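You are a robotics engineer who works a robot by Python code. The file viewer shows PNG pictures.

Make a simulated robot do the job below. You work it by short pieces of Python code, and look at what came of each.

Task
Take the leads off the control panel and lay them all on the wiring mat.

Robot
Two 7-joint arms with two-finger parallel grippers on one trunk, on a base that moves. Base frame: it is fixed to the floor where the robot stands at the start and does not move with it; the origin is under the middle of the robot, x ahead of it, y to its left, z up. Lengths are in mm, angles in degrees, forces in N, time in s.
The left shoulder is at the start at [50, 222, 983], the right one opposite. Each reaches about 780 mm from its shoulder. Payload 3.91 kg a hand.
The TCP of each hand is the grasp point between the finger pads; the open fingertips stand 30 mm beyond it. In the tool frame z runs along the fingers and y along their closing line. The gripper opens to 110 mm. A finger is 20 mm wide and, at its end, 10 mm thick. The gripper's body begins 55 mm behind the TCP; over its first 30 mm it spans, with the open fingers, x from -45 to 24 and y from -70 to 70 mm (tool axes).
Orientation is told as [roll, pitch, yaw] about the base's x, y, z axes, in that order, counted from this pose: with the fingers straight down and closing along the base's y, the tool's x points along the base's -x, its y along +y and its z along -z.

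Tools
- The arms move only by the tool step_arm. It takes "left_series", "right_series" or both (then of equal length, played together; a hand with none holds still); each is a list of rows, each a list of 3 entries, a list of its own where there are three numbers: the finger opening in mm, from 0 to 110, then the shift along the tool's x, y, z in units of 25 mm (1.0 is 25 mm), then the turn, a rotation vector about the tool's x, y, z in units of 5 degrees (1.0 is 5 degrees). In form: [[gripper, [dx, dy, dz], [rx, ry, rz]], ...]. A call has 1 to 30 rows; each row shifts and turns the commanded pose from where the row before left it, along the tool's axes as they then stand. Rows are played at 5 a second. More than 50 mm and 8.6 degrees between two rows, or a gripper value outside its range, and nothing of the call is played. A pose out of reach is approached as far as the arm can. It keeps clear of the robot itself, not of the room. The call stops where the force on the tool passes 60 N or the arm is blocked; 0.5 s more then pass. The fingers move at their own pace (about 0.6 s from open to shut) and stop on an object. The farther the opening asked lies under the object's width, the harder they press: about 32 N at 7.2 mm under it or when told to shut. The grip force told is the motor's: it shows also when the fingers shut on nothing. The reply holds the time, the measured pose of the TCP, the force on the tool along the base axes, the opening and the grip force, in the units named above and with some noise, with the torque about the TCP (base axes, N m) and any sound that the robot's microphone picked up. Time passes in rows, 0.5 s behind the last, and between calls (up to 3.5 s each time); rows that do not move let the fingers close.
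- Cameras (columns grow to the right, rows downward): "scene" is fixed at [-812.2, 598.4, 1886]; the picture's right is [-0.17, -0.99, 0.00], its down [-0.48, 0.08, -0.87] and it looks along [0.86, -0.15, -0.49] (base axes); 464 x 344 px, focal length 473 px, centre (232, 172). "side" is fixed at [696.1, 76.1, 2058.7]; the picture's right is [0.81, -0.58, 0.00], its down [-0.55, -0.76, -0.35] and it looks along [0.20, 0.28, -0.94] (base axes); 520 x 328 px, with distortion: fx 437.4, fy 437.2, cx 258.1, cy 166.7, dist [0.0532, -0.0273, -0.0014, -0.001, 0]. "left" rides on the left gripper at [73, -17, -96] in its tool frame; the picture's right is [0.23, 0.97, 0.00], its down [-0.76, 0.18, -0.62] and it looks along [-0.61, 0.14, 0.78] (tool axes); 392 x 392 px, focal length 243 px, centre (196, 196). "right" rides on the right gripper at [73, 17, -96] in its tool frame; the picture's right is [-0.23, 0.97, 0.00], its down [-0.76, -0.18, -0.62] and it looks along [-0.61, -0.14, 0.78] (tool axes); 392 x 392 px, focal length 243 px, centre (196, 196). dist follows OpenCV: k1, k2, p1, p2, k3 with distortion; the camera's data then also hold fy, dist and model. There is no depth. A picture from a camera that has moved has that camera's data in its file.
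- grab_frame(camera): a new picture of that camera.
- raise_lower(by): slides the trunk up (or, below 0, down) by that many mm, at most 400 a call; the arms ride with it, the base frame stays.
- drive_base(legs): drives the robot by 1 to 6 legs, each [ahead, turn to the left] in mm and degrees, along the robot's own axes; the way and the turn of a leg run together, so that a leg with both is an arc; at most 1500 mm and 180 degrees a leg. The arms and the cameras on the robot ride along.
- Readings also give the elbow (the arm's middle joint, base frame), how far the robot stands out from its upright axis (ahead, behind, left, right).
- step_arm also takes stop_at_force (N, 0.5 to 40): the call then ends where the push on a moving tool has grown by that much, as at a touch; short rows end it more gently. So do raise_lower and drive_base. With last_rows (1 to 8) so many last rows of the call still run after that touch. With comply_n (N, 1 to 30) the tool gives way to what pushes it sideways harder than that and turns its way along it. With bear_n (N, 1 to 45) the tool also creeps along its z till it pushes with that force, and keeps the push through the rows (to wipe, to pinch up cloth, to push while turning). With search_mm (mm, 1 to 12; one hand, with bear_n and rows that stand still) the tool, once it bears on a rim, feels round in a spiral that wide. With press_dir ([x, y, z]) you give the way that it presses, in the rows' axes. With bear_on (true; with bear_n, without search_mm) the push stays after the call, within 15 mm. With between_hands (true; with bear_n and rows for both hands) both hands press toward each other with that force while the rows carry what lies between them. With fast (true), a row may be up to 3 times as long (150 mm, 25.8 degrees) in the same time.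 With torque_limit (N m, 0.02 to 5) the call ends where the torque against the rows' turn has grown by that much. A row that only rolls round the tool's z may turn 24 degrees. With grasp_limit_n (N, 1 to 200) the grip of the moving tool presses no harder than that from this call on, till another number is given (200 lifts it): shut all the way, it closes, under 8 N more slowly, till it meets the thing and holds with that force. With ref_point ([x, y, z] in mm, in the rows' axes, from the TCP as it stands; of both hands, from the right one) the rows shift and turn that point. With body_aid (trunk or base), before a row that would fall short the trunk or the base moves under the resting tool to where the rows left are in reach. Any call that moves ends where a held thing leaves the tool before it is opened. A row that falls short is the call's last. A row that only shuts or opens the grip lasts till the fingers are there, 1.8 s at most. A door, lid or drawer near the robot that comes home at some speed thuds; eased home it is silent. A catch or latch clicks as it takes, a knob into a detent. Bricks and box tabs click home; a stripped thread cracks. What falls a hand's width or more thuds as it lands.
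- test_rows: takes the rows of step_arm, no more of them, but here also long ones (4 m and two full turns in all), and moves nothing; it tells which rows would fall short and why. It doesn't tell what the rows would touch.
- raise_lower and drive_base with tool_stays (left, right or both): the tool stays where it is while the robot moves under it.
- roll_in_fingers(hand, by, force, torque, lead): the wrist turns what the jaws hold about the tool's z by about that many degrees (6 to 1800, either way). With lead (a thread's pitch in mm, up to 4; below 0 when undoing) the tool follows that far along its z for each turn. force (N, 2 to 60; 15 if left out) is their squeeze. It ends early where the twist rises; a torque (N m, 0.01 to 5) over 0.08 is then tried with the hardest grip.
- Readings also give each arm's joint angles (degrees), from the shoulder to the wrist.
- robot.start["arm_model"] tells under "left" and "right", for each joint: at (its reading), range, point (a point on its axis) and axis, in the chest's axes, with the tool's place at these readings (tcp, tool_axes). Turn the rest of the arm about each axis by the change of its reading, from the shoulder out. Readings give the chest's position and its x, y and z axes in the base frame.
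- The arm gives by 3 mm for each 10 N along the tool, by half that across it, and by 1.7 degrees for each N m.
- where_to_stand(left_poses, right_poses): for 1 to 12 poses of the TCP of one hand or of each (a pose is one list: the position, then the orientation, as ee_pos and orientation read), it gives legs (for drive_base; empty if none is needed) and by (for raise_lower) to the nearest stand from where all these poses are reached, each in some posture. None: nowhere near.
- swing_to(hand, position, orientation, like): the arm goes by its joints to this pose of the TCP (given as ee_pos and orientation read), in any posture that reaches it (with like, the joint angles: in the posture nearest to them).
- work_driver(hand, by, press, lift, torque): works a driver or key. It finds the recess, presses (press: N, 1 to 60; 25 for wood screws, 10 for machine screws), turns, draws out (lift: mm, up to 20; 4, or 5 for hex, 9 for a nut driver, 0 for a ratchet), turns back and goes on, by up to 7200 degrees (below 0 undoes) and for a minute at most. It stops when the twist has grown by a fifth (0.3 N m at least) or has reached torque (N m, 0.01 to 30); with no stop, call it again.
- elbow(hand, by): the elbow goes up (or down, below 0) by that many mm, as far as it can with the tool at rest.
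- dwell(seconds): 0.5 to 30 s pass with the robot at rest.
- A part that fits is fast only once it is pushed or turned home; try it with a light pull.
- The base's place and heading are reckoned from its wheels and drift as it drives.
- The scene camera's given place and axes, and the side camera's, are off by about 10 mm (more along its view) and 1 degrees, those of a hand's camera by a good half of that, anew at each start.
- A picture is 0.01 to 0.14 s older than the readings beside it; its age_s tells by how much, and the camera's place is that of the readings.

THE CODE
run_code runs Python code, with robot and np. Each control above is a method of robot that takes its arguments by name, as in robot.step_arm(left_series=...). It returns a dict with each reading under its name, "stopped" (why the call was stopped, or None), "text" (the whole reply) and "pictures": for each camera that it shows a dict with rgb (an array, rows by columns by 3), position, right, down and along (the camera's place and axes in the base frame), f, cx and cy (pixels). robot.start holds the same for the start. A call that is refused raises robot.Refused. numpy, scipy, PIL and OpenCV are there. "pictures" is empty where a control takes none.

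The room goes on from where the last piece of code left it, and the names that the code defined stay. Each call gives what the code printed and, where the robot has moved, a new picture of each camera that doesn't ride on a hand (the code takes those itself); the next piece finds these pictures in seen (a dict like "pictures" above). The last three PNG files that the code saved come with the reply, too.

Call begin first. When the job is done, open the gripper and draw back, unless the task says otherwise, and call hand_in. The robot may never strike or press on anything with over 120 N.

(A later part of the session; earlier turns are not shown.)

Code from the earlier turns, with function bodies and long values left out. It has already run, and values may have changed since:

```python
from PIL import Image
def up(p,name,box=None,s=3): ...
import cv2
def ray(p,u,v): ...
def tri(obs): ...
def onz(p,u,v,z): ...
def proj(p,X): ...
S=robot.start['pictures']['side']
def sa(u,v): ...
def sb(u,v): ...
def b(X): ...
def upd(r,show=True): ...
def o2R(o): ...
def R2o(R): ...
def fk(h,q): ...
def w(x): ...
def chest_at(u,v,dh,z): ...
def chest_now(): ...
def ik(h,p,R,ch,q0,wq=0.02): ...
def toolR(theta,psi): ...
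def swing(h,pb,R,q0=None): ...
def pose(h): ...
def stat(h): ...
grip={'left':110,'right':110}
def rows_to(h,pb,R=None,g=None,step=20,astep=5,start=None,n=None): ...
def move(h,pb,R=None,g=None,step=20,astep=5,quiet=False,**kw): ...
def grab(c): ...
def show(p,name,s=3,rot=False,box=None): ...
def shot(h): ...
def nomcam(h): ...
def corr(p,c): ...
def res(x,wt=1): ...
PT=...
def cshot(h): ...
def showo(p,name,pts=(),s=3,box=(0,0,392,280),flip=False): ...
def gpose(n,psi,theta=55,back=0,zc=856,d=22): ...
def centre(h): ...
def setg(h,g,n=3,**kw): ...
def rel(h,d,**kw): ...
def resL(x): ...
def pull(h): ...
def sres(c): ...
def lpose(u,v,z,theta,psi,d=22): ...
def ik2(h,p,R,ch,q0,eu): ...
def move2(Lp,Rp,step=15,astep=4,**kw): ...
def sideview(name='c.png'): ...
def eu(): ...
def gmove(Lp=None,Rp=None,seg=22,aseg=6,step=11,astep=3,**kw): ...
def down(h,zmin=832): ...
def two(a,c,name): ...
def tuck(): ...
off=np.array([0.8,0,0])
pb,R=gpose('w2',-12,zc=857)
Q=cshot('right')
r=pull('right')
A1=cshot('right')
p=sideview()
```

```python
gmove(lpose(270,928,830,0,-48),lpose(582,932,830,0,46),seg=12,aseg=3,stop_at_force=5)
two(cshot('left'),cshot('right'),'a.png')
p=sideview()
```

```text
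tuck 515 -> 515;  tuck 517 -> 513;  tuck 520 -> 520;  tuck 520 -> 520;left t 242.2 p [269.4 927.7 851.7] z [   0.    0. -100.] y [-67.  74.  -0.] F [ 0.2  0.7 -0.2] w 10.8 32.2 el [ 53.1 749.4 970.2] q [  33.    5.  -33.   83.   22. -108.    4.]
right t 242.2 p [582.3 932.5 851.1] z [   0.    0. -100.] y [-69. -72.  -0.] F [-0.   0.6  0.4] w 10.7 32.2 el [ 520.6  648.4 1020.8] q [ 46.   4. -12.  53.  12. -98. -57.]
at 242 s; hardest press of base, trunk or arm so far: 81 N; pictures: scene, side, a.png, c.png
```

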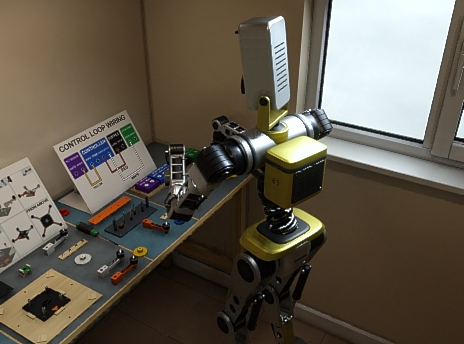

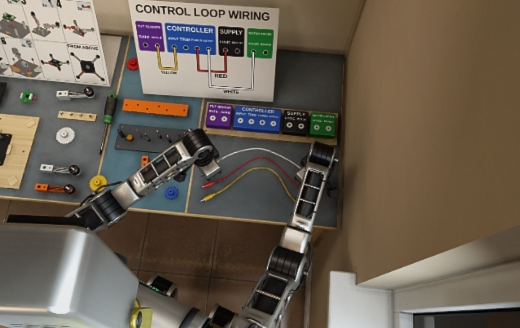

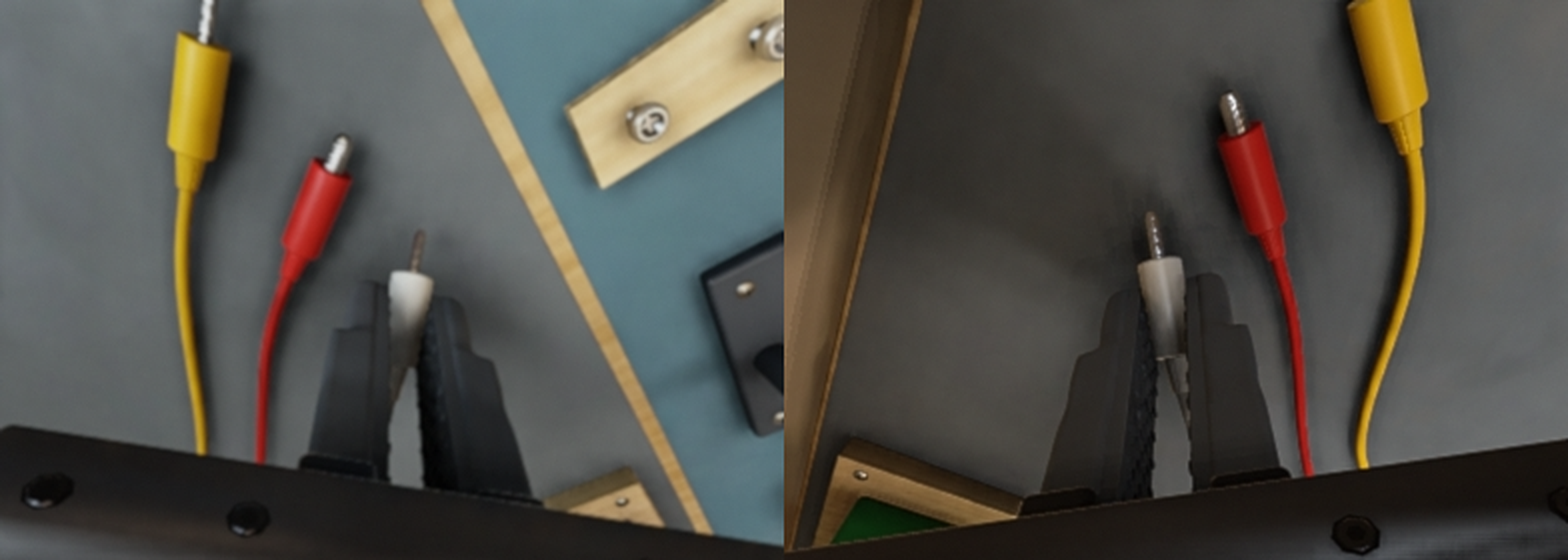

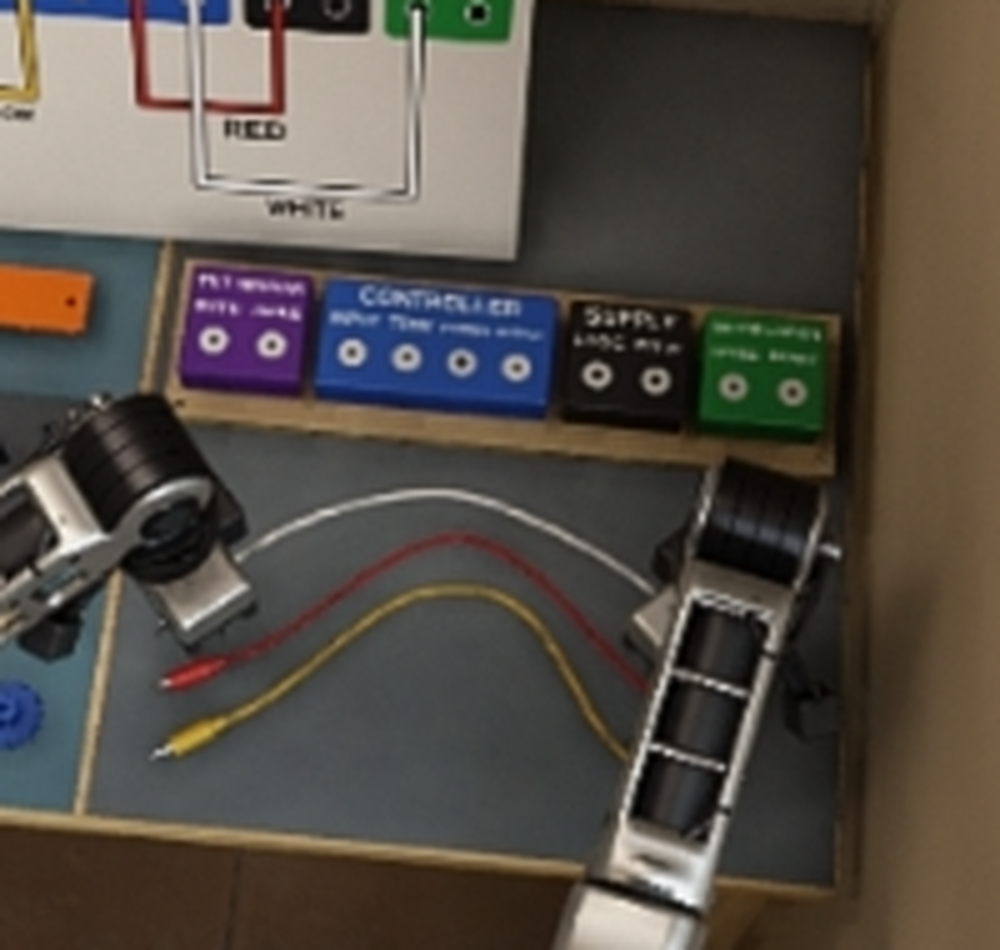

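```python
down('left',831);down('right',831)
setg('left',16,n=4);setg('right',16,n=4)
setg('left',23);setg('right',23)
pl,Rl=pose('left');pr,Rr=pose('right')
gmove((pl+[0,0,25],Rl),(pr+[0,0,25],Rr),seg=13)
two(cshot('left'),cshot('right'),'b.png')
p=sideview()
```

```text
STOPPED stopped in row 9 (left hand): the force on the tool changed by as much as was asked; the commanded pose now lies on the row's line, as far along as the tool got
left t 244.5 p [269.2 927.8 841.7] z [   0.    0. -100.] y [-67.  74.  -0.] F [ 0.7 -0.5  0.5] w 10.8 32.1 el [ 51.3 748.4 971.1] q [  32.    5.  -33.   81.   21. -106.    4.]
STOPPED stopped in row 9 (right hand): the force on the tool changed by as much as was asked; the commanded pose now lies on the row's line, as far along as the tool got
right t 246.8 p [582.2 932.3 840.6] z [   0.    0. -100.] y [-69. -72.  -0.] F [-1.2 -0.6  1.5] w 10.7 31.7 el [ 520.6  651.5 1020.1] q [ 46.   4. -12.  52.  12. -96. -58.]
left t 248.0 p [269.1 927.8 841.7] z [   0.    0. -100.] y [-67.  74.  -0.] F [ 0.4  0.3 -0.6] w 15.7 0.1 el [ 51.3 748.4 971.1] q [  32.    5.  -33.   81.   21. -106.    4.]
right t 249.2 p [582.2 932.3 840.6] z [   0.    0. -100.] y [-69. -72.  -0.] F [0.4 0.2 1.1] w 15.6 0.1 el [ 520.6  651.5 1020.1] q [ 46.   4. -12.  52.  12. -96. -57.]
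left t 250.2 p [269.1 927.8 841.7] z [   0.    0. -100.] y [-67.  74.  -0.] F [ 0.4  0.1 -0.7] w 22.8 0.1 el [ 51.3 748.4 971.1] q [  32.    5.  -33.   81.   21. -106.    4.]
right t 251.2 p [582.2 932.2 840.6] z [   0.    0. -100.] y [-69. -72.  -0.] F [-0.1  0.4  0.7] w 22.4 0.0 el [ 520.6  651.5 1020.1] q [ 46.   4. -12.  52.  12. -96. -57.]
  tuck 521 -> 521;  tuck 521 -> 521;left t 253.9 p [269.  927.6 867.8] z [   0.    0. -100.] y [-67.  74.  -0.] F [-0.9 -0.1 -0.1] w 22.8 0.1 el [ 55.5 751.5 973.8] q [  34.    4.  -33.   85.   22. -110.    5.]
right t 253.9 p [583.5 931.6 864.6] z [   0.    0. -100.] y [-69. -72.  -0.] F [ 0.1 -0.   0.4] w 22.4 0.1 el [ 521.8  649.  1020.4] q [  46.    5.  -12.   56.   12. -100.  -57.]
at 254 s; hardest press of base, trunk or arm so far: 81 N; pictures: scene, side, b.png, c.png
```

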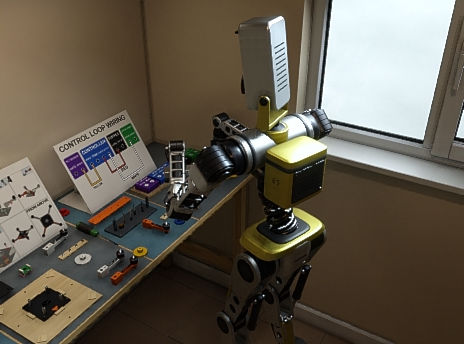

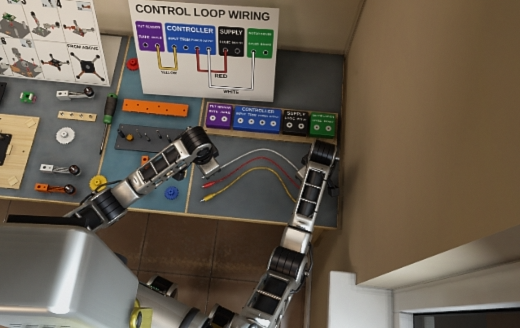

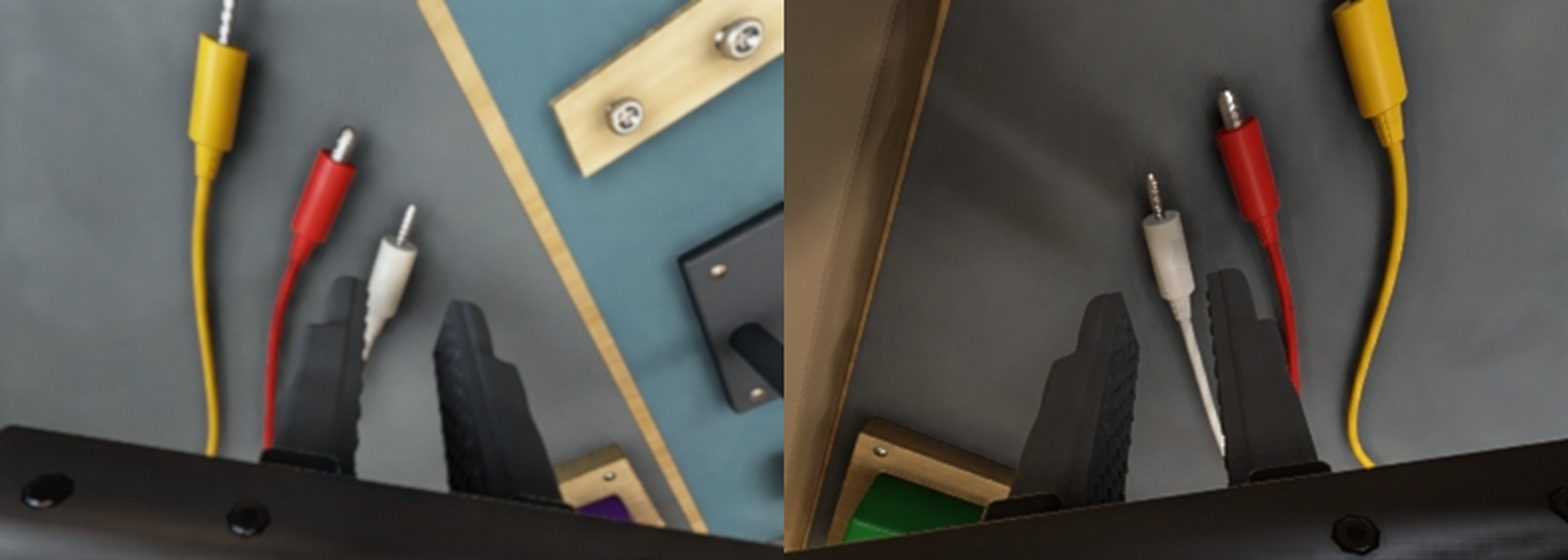

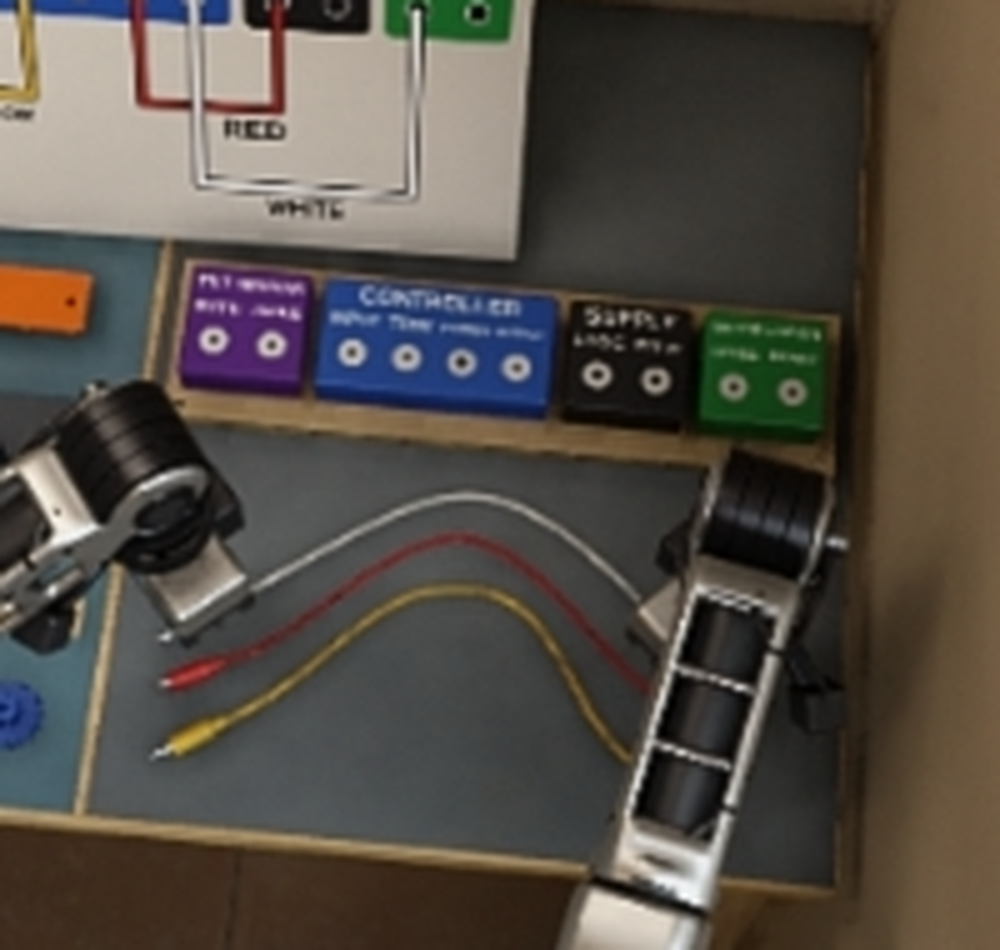

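```python
gmove(([265,930,940],toolR(22,-32)),([530,925,940],toolR(22,8)),seg=20,aseg=6)
gmove(([170,920,1030],toolR(42,-20)),([440,885,1000],toolR(32,-8)),seg=30,aseg=8)
setg('left',110);setg('right',110)
Q=cshot('right');showo(Q,'a.png')
gmove(None,([440,870,1060],toolR(48,-12)),seg=30,aseg=8)
```

```text
tuck 522 -> 522;  tuck 521 -> 520;left t 261.4 p [264.8 928.9 939. ] z [ 20.  32. -93.] y [-85.  53.  -0.] F [ 0.8  0.  -1. ] w 22.8 0.1 el [ 30.3 729.6 955.3] q [  26.    7.  -28.  109.   14. -107.   20.]
right t 261.4 p [530.2 925.4 940.5] z [ -5.  37. -93.] y [-99. -14.  -0.] F [-0.3 -1.   0. ] w 22.4 0.1 el [467.5 614.7 970.9] q [  33.   -4.   -1.   91.    6. -103.  -21.]
left t 266.8 p [ 168.5  920.9 1031.1] z [ 23.  63. -74.] y [-94.  34.  -0.] F [0.5 0.8 0.2] w 22.8 0.1 el [-27.3 708.3 946.4] q [  18.   16.  -18.  137.    9. -108.   25.]
right t 266.8 p [439.2 885.7 998.2] z [  8.  52. -85.] y [-99.  14.  -0.] F [ 0.   0.  -0.1] w 22.4 0.0 el [423.9 586.8 954.4] q [  24.  -10.  -17.  115.   -7. -108.    5.]
left t 267.9 p [ 168.5  920.9 1030.8] z [ 23.  63. -74.] y [-94.  34.  -0.] F [-0.4 -0.  -0.5] w 110.4 0.0 el [-30.3 707.2 949.5] q [  18.   16.  -18.  137.    9. -108.   25.]
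right t 269.3 p [437.9 885.4 999.8] z [  8.  52. -85.] y [-99.  14.  -0.] F [0.  0.  0.6] w 110.0 0.1 el [423.9 586.8 954.4] q [  24.  -10.  -17.  115.   -7. -108.    5.]
right t 271.6 p [ 439.4  869.5 1057.3] z [ 15.  73. -67.] y [-98.  21.  -0.] F [ 0.1 -0.   0. ] w 110.0 0.1 el [421.5 574.6 943.9] q [  21.   -8.  -21.  128.  -12. -103.    8.]
at 272 s; hardest press of base, trunk or arm so far: 81 N; pictures: scene, side, a.png
```

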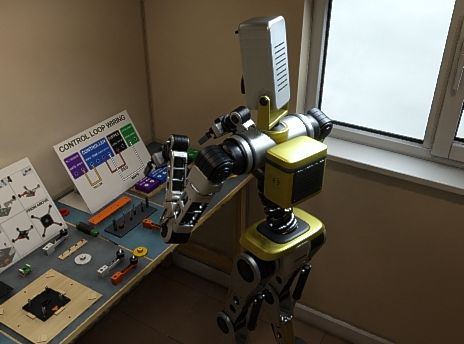

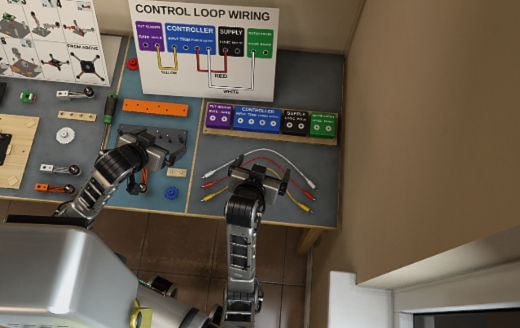

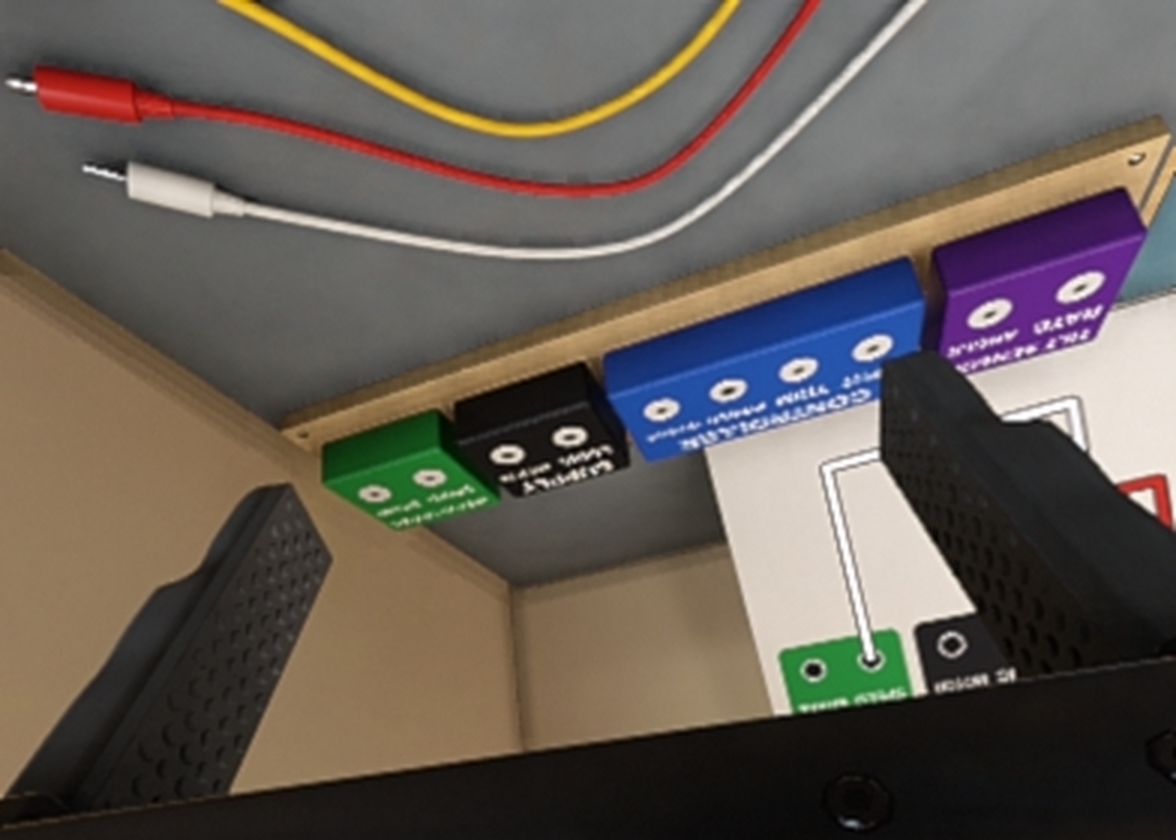

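```python
r=upd(robot.drive_base(legs=[[-260,0]]))
upd(robot.dwell(seconds=3))
p=sideview('a.png')
a=np.asarray(S['rgb']).astype(float);c=np.asarray(p['rgb']).astype(float)
c2=c*a[:200,:340].mean()/c[:200,:340].mean()
d=np.clip(np.abs(cv2.GaussianBlur(a,(3,3),0)-cv2.GaussianBlur(c2,(3,3),0)).max(2)*3,0,255)
im=np.hstack([c[:240,:360],np.dstack([d]*3)[:240,:360]]).astype(np.uint8)
Image.fromarray(im).resize((1440,480),Image.LANCZOS).save('b.png')
stat('left');stat('right')
```

```text
left t 276.7 p [  87.6  673.9 1029.9] z [ 23.  63. -74.] y [-94.  35.  -0.] F [ 0.4 -0.5 -1.7] w 110.4 0.0 el [-114.6  460.6  947.1] q [  18.   16.  -18.  137.    9. -108.   25.]
right t 276.7 p [ 358.5  621.6 1060.3] z [ 16.  72. -67.] y [-98.  21.   0.] F [0.3 0.6 0.2] w 110.0 0.0 el [340.8 324.  944.6] q [  21.   -9.  -21.  128.  -12. -104.    8.]
at 277 s; hardest press of base, trunk or arm so far: 81 N; pictures: scene, side, a.png, b.png
```

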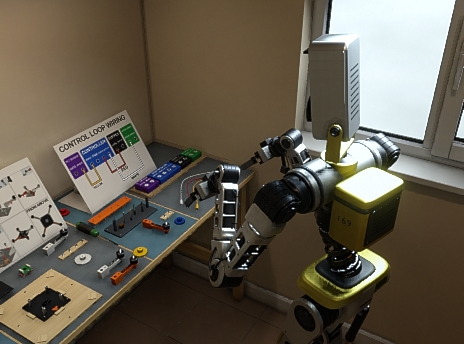

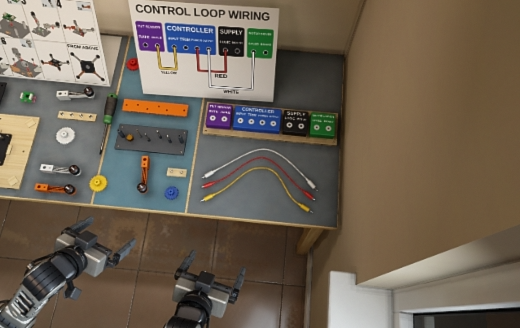

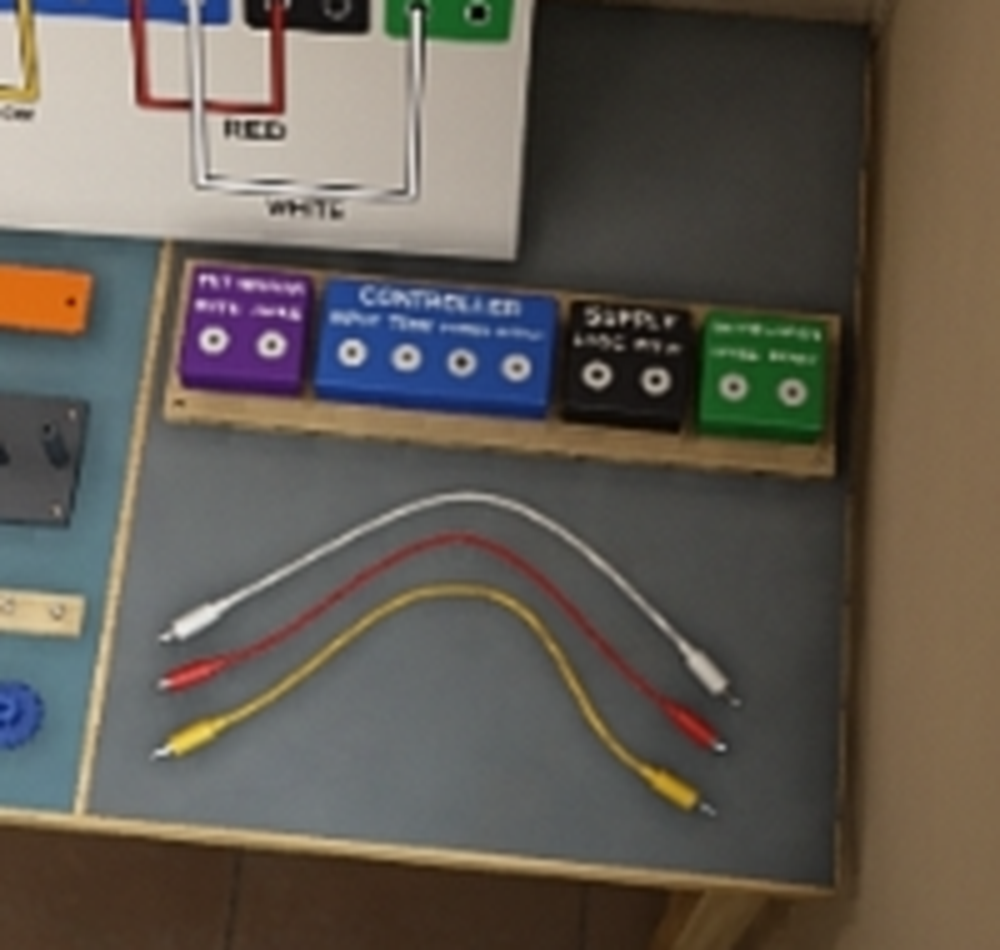

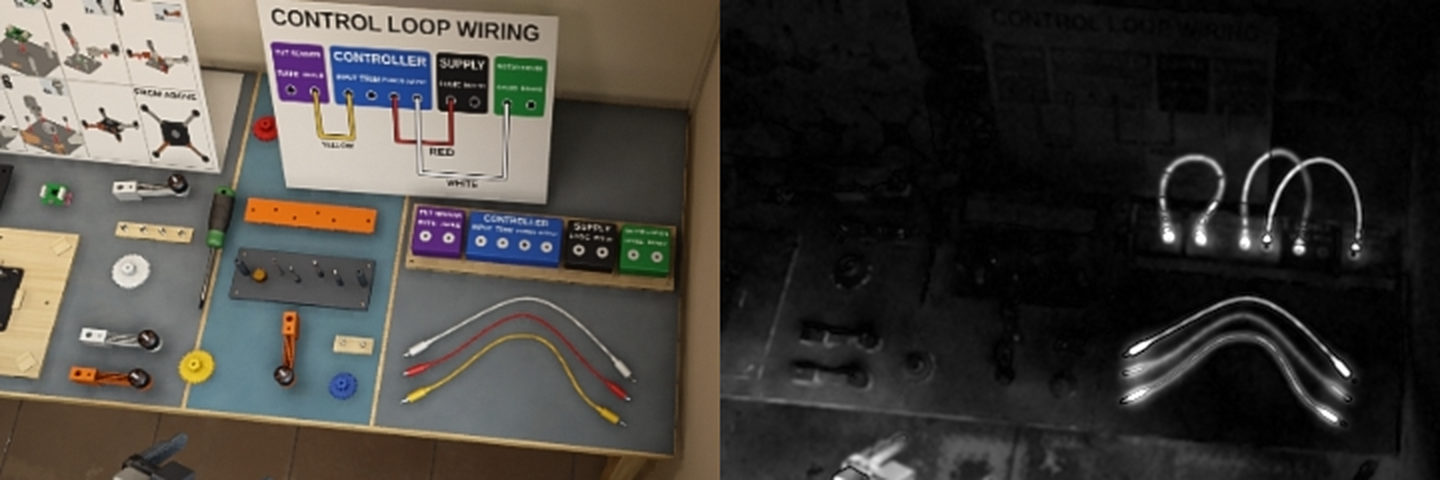

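Request:
hand_in()

```text
Handed in.
```

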